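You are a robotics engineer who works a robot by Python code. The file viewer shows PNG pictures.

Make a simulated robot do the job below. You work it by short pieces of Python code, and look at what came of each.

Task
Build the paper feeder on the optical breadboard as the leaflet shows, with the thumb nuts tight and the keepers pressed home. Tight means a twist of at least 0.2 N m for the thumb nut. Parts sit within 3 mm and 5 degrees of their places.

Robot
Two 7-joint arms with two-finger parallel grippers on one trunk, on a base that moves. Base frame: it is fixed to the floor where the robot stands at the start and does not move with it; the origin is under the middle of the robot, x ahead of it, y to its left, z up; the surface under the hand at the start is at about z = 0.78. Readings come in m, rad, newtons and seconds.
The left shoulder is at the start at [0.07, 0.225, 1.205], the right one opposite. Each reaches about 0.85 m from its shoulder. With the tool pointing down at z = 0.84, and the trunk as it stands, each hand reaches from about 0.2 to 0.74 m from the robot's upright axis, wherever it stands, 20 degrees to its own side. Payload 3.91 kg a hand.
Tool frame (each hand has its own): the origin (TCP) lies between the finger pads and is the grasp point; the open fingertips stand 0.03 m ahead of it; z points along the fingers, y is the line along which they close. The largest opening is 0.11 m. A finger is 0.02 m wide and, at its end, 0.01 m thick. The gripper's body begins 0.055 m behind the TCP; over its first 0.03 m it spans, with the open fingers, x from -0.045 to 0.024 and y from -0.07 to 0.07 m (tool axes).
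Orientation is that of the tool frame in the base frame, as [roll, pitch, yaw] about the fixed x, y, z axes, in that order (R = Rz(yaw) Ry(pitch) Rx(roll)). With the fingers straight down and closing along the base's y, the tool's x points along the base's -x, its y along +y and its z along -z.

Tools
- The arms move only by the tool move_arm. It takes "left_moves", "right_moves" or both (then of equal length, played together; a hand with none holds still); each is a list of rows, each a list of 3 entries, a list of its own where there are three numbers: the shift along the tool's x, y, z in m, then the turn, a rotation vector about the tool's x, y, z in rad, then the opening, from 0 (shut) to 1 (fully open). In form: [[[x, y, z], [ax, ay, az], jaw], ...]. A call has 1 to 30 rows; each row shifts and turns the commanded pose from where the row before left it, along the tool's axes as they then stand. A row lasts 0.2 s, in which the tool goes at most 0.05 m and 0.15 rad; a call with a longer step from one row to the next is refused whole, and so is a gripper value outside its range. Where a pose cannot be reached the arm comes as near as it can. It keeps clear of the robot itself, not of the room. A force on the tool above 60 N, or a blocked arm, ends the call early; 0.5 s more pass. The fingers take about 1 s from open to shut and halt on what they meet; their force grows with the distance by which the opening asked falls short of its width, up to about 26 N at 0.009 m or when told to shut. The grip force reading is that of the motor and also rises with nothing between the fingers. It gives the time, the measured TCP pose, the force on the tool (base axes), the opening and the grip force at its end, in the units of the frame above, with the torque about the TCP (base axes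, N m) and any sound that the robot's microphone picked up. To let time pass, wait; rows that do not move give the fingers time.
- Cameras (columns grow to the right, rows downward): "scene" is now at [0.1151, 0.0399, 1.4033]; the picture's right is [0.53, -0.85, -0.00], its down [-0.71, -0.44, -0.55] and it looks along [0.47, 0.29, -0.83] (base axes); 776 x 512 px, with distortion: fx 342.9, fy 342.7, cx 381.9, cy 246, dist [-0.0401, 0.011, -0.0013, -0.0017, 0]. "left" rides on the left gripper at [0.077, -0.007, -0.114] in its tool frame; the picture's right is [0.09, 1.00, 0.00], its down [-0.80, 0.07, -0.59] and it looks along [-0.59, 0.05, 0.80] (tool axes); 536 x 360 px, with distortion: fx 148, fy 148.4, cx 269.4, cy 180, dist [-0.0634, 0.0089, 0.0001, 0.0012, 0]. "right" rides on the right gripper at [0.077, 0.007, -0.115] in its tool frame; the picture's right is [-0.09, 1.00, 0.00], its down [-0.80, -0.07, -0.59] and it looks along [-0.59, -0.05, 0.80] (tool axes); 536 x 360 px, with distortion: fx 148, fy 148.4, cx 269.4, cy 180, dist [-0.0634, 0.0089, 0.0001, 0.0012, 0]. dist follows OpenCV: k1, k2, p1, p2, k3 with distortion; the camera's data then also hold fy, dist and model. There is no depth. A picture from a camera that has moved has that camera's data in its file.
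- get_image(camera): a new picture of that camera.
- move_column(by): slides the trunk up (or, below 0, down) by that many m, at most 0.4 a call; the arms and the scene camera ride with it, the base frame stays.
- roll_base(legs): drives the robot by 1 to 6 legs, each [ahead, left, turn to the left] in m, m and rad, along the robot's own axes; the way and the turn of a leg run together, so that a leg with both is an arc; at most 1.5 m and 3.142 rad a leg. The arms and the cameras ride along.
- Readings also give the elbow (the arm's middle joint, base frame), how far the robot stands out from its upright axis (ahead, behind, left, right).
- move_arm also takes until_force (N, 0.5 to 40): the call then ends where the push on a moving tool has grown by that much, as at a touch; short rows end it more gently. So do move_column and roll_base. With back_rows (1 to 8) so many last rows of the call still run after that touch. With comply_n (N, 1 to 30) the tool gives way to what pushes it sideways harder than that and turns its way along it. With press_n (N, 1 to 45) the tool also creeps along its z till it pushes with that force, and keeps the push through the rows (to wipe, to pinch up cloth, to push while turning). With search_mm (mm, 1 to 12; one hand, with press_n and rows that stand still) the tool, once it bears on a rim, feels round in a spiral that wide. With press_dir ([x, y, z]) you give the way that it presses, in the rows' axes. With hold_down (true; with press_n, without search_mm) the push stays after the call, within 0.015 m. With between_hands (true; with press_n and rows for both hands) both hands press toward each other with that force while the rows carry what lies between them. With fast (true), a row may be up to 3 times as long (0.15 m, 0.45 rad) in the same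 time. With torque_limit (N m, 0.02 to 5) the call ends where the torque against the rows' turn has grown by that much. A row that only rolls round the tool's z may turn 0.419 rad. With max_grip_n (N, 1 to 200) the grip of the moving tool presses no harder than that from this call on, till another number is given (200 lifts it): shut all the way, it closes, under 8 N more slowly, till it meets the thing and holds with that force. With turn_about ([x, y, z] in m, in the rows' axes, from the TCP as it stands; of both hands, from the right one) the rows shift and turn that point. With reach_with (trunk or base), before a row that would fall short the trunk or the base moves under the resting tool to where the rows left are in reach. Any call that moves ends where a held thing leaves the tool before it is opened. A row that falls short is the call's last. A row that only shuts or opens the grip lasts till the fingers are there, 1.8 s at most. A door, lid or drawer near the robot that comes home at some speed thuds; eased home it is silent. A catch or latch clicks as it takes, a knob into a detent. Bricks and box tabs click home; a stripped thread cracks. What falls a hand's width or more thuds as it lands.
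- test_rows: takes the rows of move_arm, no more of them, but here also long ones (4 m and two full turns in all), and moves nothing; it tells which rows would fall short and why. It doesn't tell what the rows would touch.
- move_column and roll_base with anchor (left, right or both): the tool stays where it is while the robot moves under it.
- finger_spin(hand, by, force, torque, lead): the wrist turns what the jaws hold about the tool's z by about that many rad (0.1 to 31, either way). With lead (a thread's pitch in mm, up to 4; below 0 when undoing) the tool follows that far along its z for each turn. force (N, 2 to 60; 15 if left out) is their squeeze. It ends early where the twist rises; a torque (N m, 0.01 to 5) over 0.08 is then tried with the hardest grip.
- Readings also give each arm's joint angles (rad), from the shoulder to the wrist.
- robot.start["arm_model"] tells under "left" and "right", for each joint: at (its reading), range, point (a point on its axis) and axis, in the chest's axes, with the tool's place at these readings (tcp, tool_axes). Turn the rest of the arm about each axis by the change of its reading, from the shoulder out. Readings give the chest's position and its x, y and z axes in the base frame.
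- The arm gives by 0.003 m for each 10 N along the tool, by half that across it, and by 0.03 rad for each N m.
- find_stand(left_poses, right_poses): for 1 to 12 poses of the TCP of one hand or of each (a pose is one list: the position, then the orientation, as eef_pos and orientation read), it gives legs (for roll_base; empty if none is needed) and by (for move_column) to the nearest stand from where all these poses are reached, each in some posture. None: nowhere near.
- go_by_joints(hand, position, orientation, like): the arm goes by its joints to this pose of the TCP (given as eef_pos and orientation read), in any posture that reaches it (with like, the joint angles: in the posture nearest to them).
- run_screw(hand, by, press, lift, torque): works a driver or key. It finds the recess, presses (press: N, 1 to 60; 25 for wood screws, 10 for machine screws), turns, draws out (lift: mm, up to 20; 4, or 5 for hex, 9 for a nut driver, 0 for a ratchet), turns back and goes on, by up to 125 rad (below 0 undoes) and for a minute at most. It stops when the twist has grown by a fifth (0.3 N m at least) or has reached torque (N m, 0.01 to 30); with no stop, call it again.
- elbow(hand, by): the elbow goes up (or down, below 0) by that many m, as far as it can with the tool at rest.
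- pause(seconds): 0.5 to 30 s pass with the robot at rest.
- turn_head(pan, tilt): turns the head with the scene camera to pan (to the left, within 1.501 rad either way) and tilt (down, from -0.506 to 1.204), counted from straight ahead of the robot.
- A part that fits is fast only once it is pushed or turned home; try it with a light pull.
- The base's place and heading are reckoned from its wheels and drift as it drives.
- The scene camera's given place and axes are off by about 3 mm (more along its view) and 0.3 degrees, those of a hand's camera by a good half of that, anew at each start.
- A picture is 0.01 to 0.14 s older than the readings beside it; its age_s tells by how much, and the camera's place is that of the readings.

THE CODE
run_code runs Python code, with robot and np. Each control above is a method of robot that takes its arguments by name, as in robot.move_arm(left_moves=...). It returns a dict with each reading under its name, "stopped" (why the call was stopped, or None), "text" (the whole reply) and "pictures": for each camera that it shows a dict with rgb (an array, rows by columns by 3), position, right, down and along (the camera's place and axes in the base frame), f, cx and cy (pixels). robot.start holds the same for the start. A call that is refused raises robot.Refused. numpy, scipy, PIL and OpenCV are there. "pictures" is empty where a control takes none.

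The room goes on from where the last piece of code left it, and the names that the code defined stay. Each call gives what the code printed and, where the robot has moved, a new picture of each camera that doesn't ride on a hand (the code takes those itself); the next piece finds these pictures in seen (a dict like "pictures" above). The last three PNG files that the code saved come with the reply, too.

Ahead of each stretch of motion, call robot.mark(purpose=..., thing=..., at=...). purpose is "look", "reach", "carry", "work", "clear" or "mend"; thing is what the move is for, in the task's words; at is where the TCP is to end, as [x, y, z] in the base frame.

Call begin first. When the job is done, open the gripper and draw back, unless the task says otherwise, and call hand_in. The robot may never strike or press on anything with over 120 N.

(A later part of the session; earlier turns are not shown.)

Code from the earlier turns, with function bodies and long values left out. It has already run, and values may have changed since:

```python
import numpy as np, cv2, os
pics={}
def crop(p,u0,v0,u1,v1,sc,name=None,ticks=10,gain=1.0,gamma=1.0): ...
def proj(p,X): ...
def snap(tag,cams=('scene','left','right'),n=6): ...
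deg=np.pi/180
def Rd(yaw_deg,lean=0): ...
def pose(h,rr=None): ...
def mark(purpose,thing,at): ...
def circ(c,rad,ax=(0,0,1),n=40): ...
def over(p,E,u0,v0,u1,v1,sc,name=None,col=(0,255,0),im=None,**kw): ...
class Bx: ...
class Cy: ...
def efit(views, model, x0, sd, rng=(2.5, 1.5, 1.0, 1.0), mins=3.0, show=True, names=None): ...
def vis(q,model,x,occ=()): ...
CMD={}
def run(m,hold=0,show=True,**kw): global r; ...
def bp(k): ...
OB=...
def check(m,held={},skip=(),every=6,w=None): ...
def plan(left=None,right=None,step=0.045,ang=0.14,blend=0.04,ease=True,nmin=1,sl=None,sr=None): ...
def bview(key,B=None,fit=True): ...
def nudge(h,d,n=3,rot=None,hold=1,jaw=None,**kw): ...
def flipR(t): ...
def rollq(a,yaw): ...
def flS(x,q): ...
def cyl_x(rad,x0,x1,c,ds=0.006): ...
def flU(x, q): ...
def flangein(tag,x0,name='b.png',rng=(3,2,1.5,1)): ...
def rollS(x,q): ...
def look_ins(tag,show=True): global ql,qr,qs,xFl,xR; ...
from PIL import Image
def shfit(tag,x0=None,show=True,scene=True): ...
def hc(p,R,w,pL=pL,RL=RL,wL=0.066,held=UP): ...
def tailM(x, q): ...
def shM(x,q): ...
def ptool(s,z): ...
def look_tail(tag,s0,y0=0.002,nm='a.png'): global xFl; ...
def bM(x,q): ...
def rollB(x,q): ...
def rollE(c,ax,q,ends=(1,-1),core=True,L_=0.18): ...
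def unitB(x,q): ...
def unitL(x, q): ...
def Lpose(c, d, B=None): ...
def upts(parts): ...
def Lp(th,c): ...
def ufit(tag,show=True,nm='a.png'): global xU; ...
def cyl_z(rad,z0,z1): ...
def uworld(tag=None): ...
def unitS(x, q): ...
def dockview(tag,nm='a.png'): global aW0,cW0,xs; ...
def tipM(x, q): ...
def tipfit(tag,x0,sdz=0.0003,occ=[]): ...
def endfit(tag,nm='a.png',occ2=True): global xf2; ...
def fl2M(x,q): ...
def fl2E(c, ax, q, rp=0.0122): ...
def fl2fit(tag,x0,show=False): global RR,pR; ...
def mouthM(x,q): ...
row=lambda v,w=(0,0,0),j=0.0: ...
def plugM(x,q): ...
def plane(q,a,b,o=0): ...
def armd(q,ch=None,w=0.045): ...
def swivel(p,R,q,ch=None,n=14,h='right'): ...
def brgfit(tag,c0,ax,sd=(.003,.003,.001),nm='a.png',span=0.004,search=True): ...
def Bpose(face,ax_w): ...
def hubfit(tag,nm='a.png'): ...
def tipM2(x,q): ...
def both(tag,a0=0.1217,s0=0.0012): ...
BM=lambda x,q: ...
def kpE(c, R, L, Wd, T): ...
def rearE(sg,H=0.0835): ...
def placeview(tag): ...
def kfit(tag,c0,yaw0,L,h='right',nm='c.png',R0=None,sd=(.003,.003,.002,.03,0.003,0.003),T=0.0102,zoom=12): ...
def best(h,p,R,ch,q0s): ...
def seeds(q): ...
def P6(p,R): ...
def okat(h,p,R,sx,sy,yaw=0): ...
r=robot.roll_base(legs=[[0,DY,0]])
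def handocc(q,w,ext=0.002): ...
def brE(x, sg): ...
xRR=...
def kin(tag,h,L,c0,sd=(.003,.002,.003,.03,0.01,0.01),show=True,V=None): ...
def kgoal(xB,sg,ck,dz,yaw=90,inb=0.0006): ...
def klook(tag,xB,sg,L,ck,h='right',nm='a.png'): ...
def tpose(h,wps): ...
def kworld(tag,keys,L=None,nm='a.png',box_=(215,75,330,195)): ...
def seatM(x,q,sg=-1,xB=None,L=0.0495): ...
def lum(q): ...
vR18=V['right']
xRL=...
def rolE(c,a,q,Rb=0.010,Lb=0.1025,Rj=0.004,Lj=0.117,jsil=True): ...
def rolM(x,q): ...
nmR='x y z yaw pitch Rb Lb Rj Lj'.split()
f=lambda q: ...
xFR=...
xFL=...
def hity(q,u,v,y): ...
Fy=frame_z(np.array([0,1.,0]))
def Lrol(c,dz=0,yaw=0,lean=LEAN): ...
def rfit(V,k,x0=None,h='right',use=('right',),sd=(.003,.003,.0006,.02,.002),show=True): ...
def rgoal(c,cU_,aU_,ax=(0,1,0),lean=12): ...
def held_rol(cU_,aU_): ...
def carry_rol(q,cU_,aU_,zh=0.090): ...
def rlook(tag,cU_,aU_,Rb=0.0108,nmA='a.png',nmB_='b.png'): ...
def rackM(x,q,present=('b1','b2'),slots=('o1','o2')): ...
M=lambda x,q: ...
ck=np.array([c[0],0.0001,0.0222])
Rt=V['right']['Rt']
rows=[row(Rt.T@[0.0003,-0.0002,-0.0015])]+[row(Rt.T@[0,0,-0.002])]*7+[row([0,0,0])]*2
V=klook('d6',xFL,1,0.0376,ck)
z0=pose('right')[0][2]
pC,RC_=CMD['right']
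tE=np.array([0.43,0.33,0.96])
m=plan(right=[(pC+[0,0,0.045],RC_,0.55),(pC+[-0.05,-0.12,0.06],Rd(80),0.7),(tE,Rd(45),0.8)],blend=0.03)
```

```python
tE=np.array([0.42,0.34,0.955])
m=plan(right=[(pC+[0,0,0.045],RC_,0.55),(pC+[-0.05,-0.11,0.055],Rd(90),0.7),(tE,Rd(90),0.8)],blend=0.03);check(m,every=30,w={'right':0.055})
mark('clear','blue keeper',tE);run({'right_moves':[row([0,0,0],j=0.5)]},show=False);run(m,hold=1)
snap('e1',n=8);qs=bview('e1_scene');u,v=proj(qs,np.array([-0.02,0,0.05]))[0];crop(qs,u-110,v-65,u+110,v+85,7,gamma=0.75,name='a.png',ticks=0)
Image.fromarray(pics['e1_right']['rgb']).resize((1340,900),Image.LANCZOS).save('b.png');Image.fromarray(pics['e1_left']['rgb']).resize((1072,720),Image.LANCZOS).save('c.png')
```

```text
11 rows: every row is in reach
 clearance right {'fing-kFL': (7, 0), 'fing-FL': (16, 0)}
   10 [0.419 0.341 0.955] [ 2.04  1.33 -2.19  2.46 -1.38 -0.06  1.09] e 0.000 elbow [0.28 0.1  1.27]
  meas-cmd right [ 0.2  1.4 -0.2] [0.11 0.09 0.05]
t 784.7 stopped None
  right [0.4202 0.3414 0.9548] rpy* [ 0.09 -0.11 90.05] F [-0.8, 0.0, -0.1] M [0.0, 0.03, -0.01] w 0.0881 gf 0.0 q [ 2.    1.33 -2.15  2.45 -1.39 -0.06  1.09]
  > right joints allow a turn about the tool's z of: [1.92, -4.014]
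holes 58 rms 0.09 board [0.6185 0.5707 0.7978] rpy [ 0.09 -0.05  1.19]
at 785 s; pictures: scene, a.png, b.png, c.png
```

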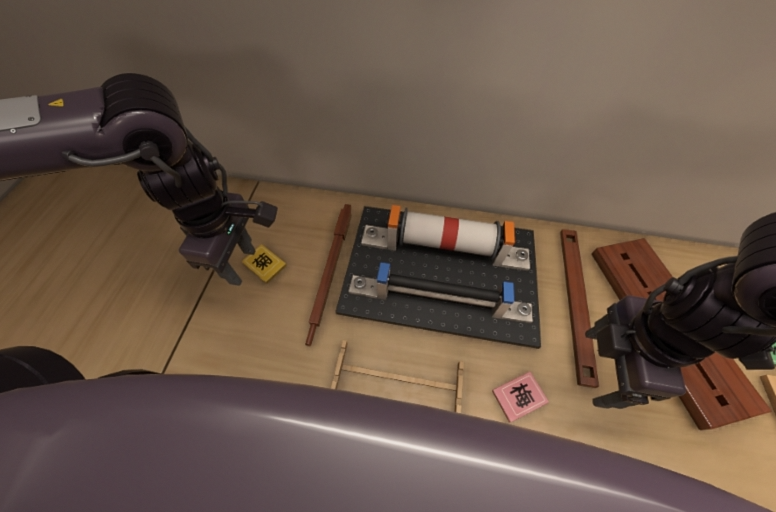

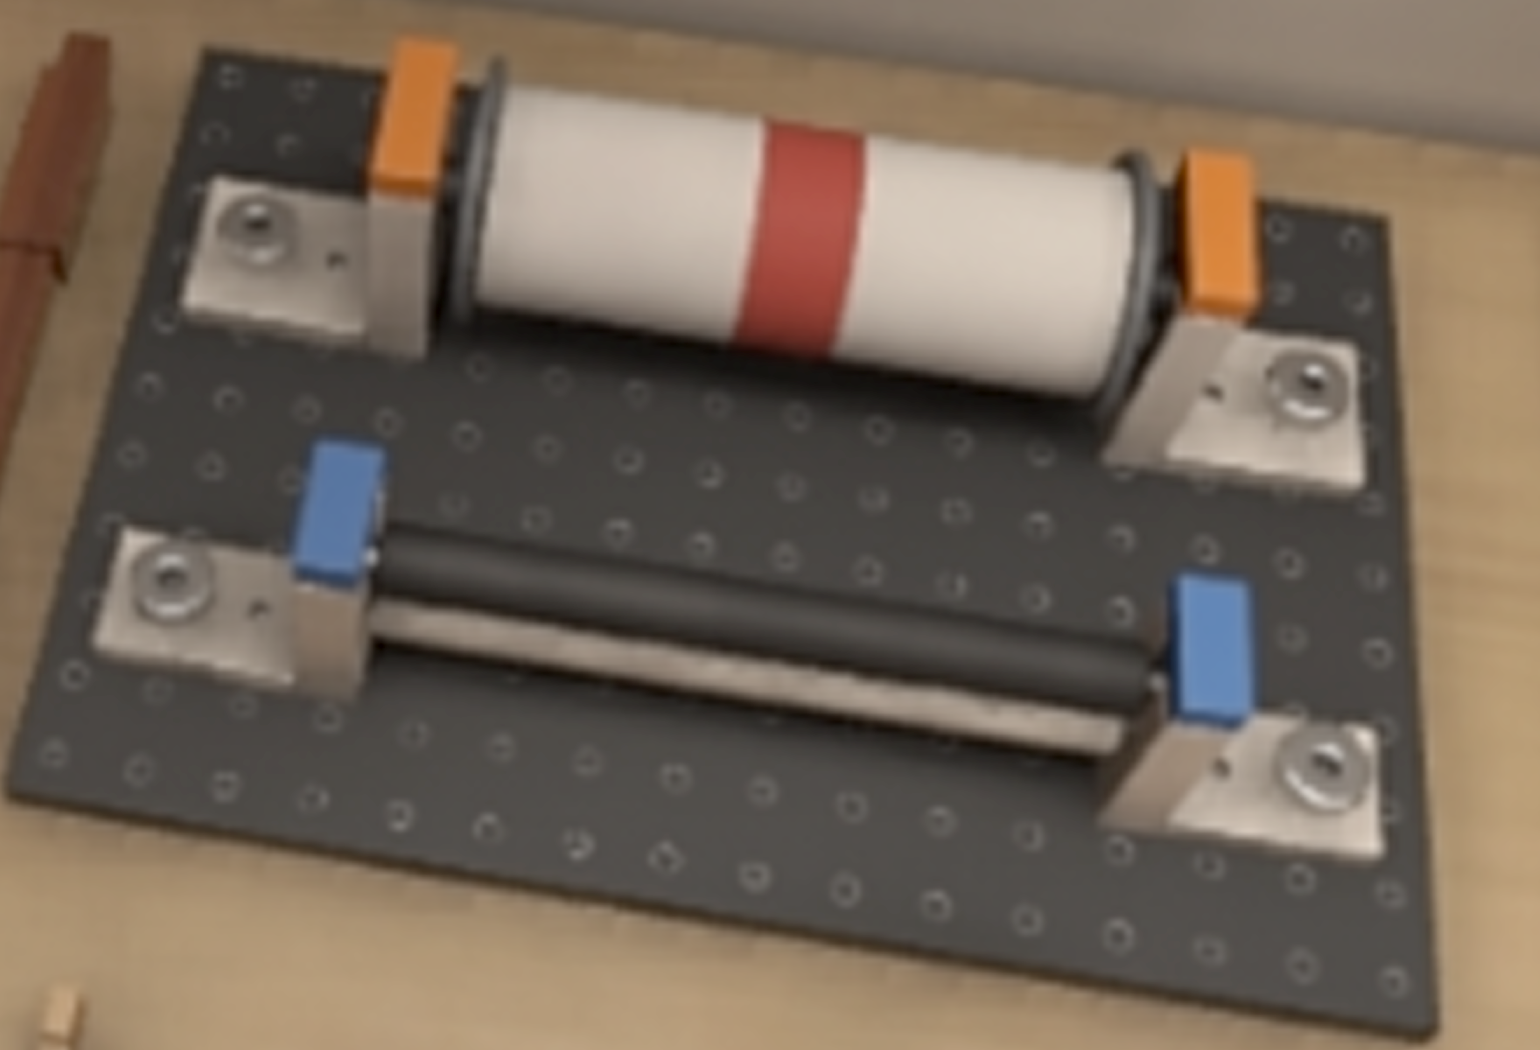

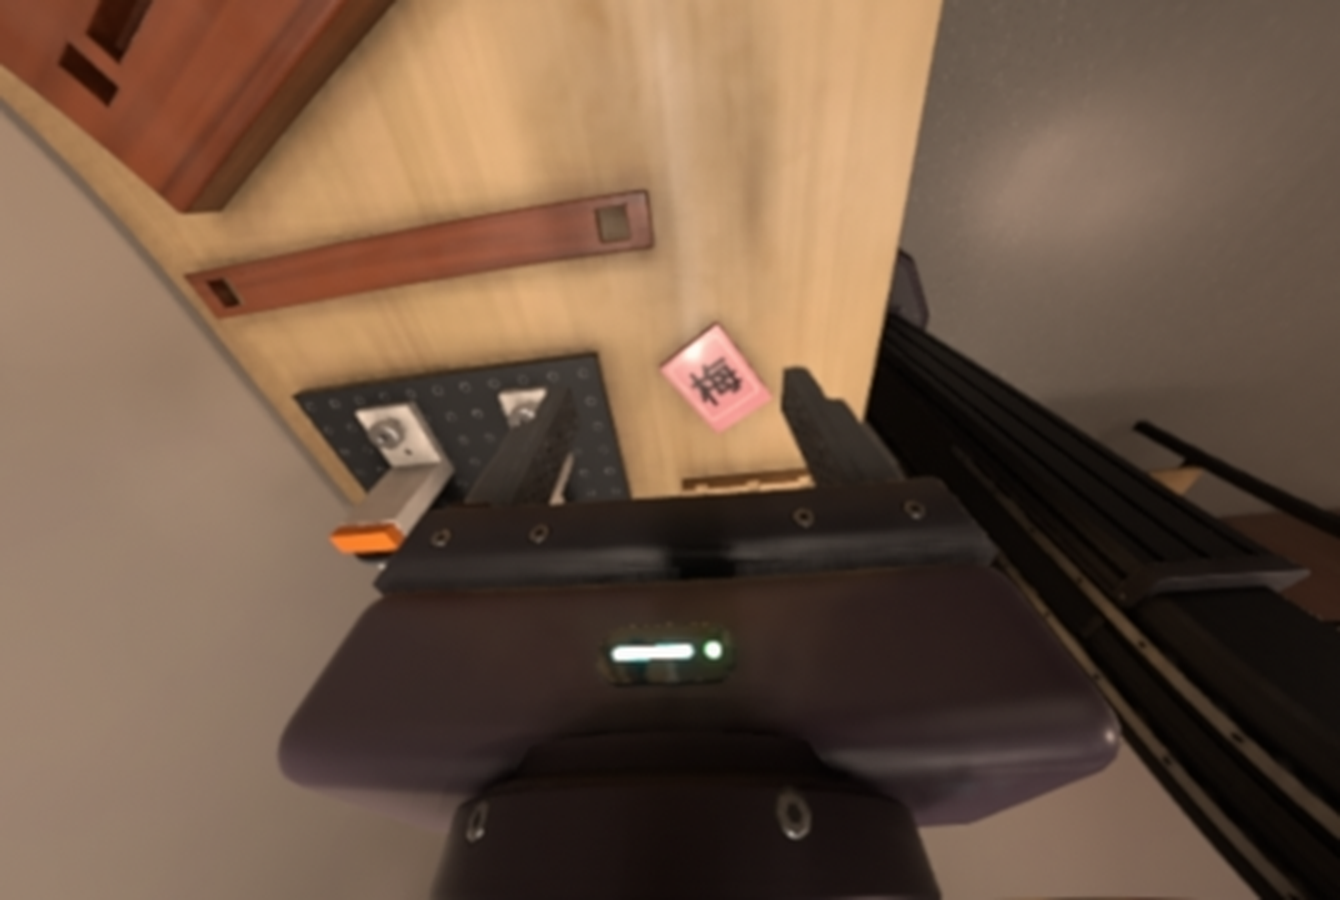

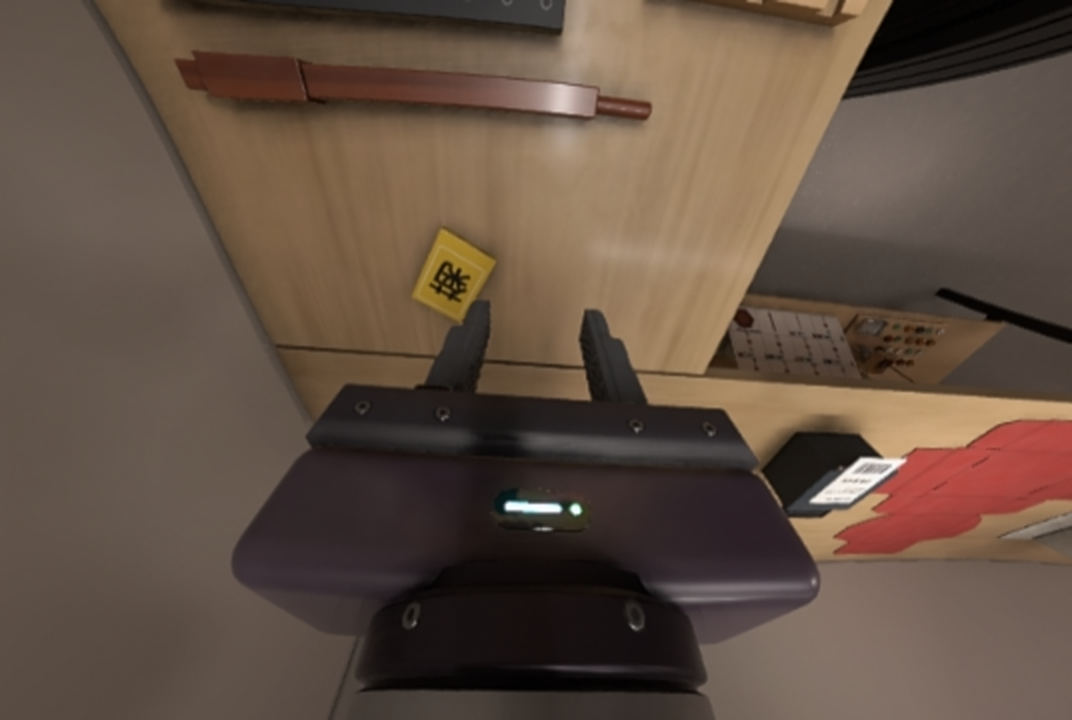

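```python
for nm_,xb,sg,L in(('orange R',xRR,-1,0.0495),('orange L',xRL,1,0.0495),('blue R',xFR,-1,0.0376),('blue L',xFL,1,0.0376)):
    x0=[xb[0],sg*(xb[2]+xb[3])/2,xb[4]+0.0112,xb[7],0,0,L,0.0178,0.0102]
    xk=efit([(qs,OB['roll']+OB['black'])],seatM,x0,[0.0002,.002,.003,.02,0,0,.001,.001,.002],rng=(1.5,1.2,1,1),show=False)
    print(nm_,'y off %.1f  top above bracket %.1f  yaw %.1f'%((xk[1]-x0[1])*1000,(xk[2]-xb[4])*1000,(xk[3]-xb[7])/deg))
ob=brE(xFR,-1)[1]+brE(xFL,1)[1]+OB['kFR']+OB['kFL']
for k,z,oc_ in(('black',0.0566,ob),('white',0.0355,ob+OB['black'])):
    print(k);xw=efit([(qs,oc_)],rolM,[-0.0753,0,z,0,0,0.0107,0.1024,0.005,0.117],[0.0002,.002,.003,0,.02,0,0,0,0],names=nmR,rng=(1.5,1,1))
ay=np.array([0,1.,0])
def Mu(x,q):
    c=x[:3];E,O=rollE(c,ay,q,ends=(),core=False)
    for s,o_ in((1,x[3]),(-1,x[4])): 
        E+=circ(c+ay*(s*0.0946+o_),0.0396,ay,n=81)+circ(c+ay*(s*0.0904+o_),0.0396,ay,n=81);O=O+[Cy(0.0393,min(s*0.0906,s*0.0944)+o_,max(s*0.0906,s*0.0944)+o_,Fy,c)]
    return E,O
ocr=brE(xRR,-1)[1]+brE(xRL,1)[1]+OB['kRR']+OB['kRL']
xu=efit([(qs,ocr)],Mu,[0.05,0,0.0586,0,0],[.0003,.002,.002,.002,.002],names='x y z flangeL flangeR'.split(),rng=(1.5,1,1))
u,v=proj(qs,np.array([0.05,0,0.06]))[0];over(qs,vis(qs,Mu,xu,ocr),u-75,v-35,u+75,v+40,10,gamma=0.7,name='a.png')
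im=crop(pics['k15_right'],0,120,180,325,6,ticks=0);Image.fromarray(np.rot90(im,2).copy()).save('b.png')
crop(vR18,235,115,305,160,18,gamma=0.55,name='c.png');print(r['left_grip_width'],r['right_grip_width'])
```

```text
orange R y off -0.1  top above bracket 11.7  yaw -0.0
orange L y off 0.1  top above bracket 11.7  yaw 0.8
blue R y off -0.1  top above bracket 12.1  yaw -0.3
blue L y off 0.3  top above bracket 11.7  yaw 0.4
black
pts [151] rms 0.19
  x=-75.42(0.19) y=0.85(0.24) z=56.50(0.40) pitch=1.21(2.37)
white
pts [76] rms 0.13
  x=-75.35(0.20) y=1.28(0.31) z=34.09(0.45) pitch=-0.93(2.91)
Traceback (most recent call last):
  File "code22", line 39, in efit
    E,oc=model(x,q);X=np.vstack(E);uv=proj(q,X);tg=np.vstack([np.gradient(proj(q,e),axis=0) for e in E]);ln=np.linalg.norm(tg,axis=1)
         ~~~~~^^^^^
  File "code348", line 10, in Mu
    c=x[:3];E,O=rollE(c,ay,q,ends=(),core=False)
                ~~~~~^^^^^^^^^^^^^^^^^^^^^^^^^^^
  File "code210", line 2, in rollE
    ax=np.array(ax,float);ax/=np.linalg.norm(ax);E=rim(c,ax,RR_,-L_/2+0.003,L_/2-0.003,q['position'],n=40)
                                                   ~~~^^^^^^^^^^^^^^^^^^^^^^^^^^^^^^^^^^^^^^^^^^^^^^^^^^^^
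  File "code25", line 4, in rim
    c=np.array(c,float);ax=np.array(ax,float);v=cam-c;v=v-ax*(v@ax);d=np.linalg.norm(v);v/=d;u=np.cross(ax,v);ca=rad/d;sa=np.sqrt(max(1-ca*ca,0))
                                                                                                                                  ~~~^^^^^^^^^^^
ValueError: The truth value of an array with more than one element is ambiguous. Use a.any() or a.all()
at 785 s; pictures: none, as the robot has not moved
```

```python
RR_=0.033
xu=efit([(qs,ocr)],Mu,[0.05,0,0.0586,0,0],[.0003,.002,.002,.002,.002],names='x y z flangeL flangeR'.split(),rng=(1.5,1,1))
u,v=proj(qs,np.array([0.05,0,0.06]))[0];over(qs,vis(qs,Mu,xu,ocr),u-75,v-35,u+75,v+40,10,gamma=0.7,name='a.png')
im=crop(pics['k15_right'],0,120,180,325,6,ticks=0);Image.fromarray(np.rot90(im,2).copy()).save('b.png')
crop(vR18,235,115,305,160,18,gamma=0.55,name='c.png');print(r['left_grip_width'],r['right_grip_width'])
```

```text
pts [252] rms 0.2
  x=50.20(0.28) y=-0.04(0.12) z=58.23(0.41) flangeL=-0.87(0.18) flangeR=-0.56(0.18)
0.0497 0.0881
at 785 s; pictures: a.png, b.png, c.png
```

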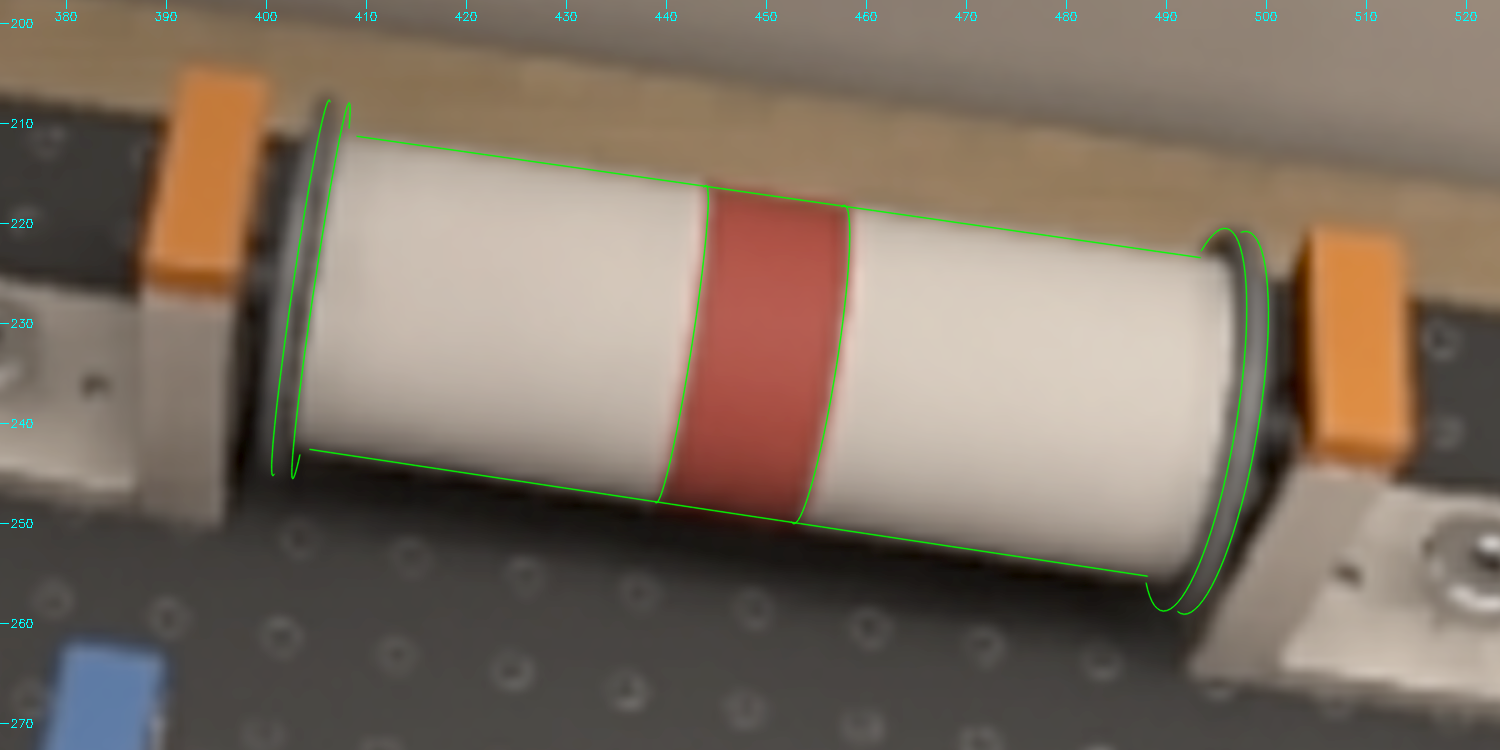

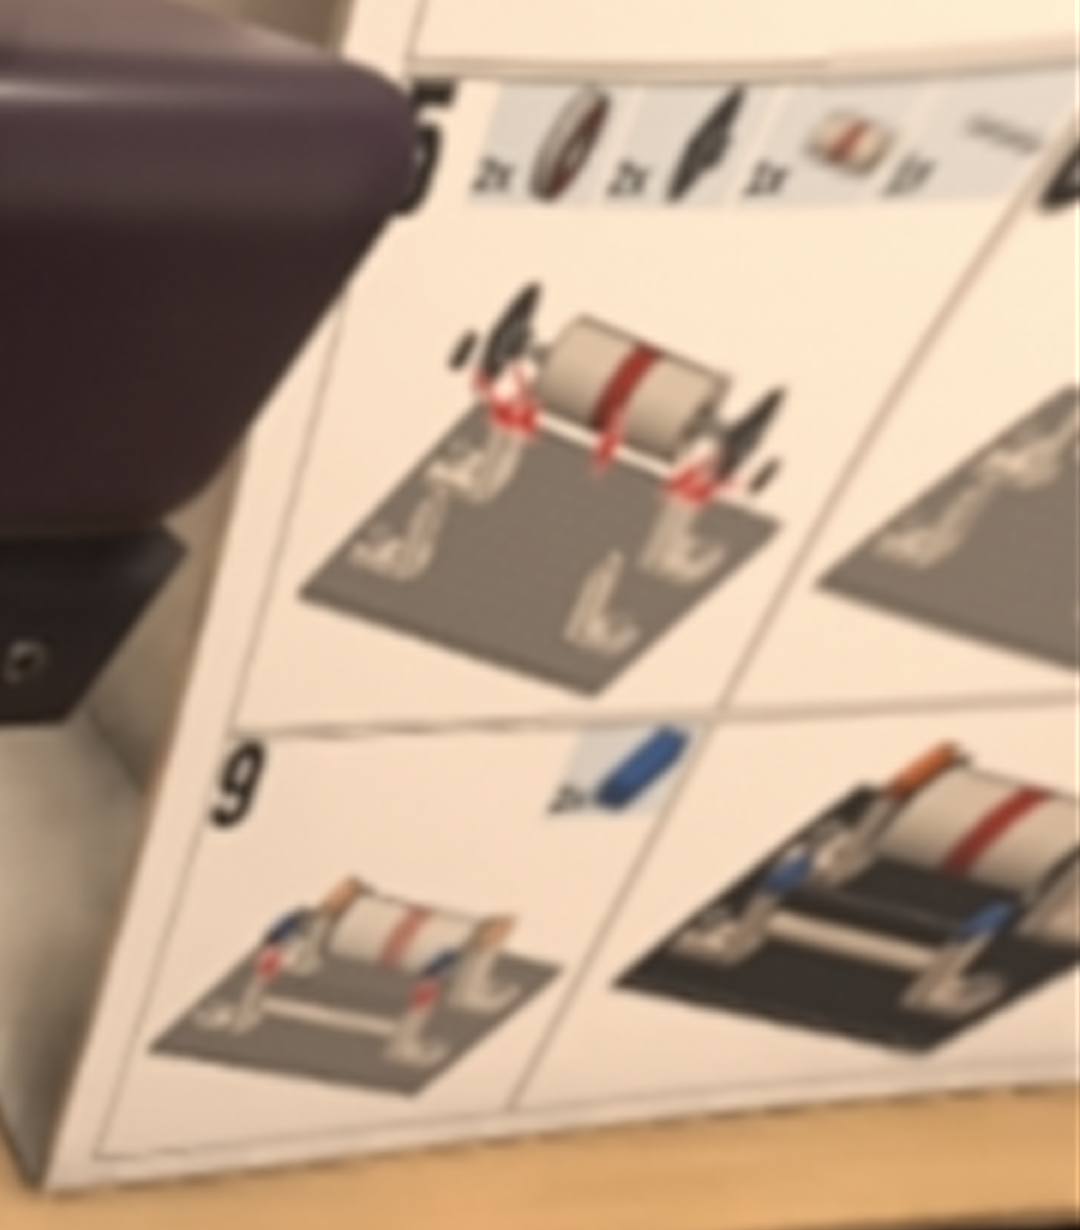

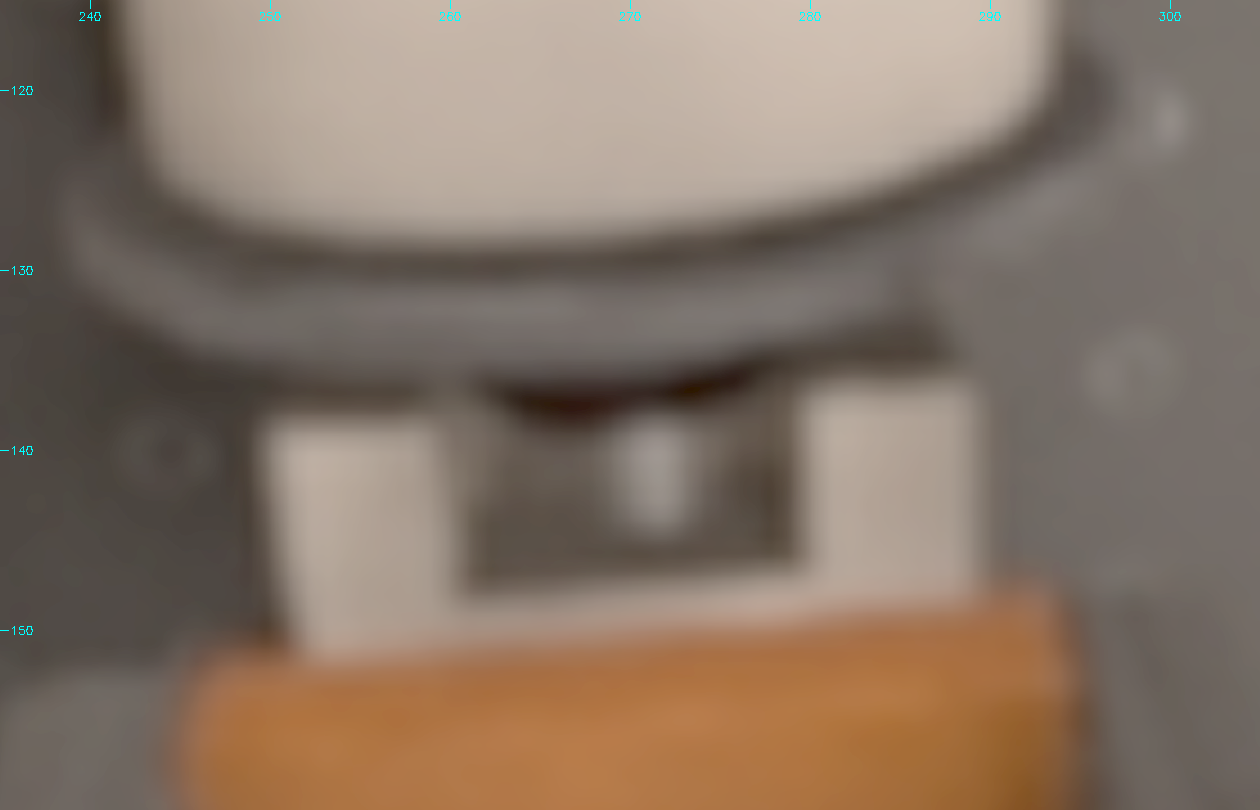

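Request:
hand_in()

```text
Handed in.
```

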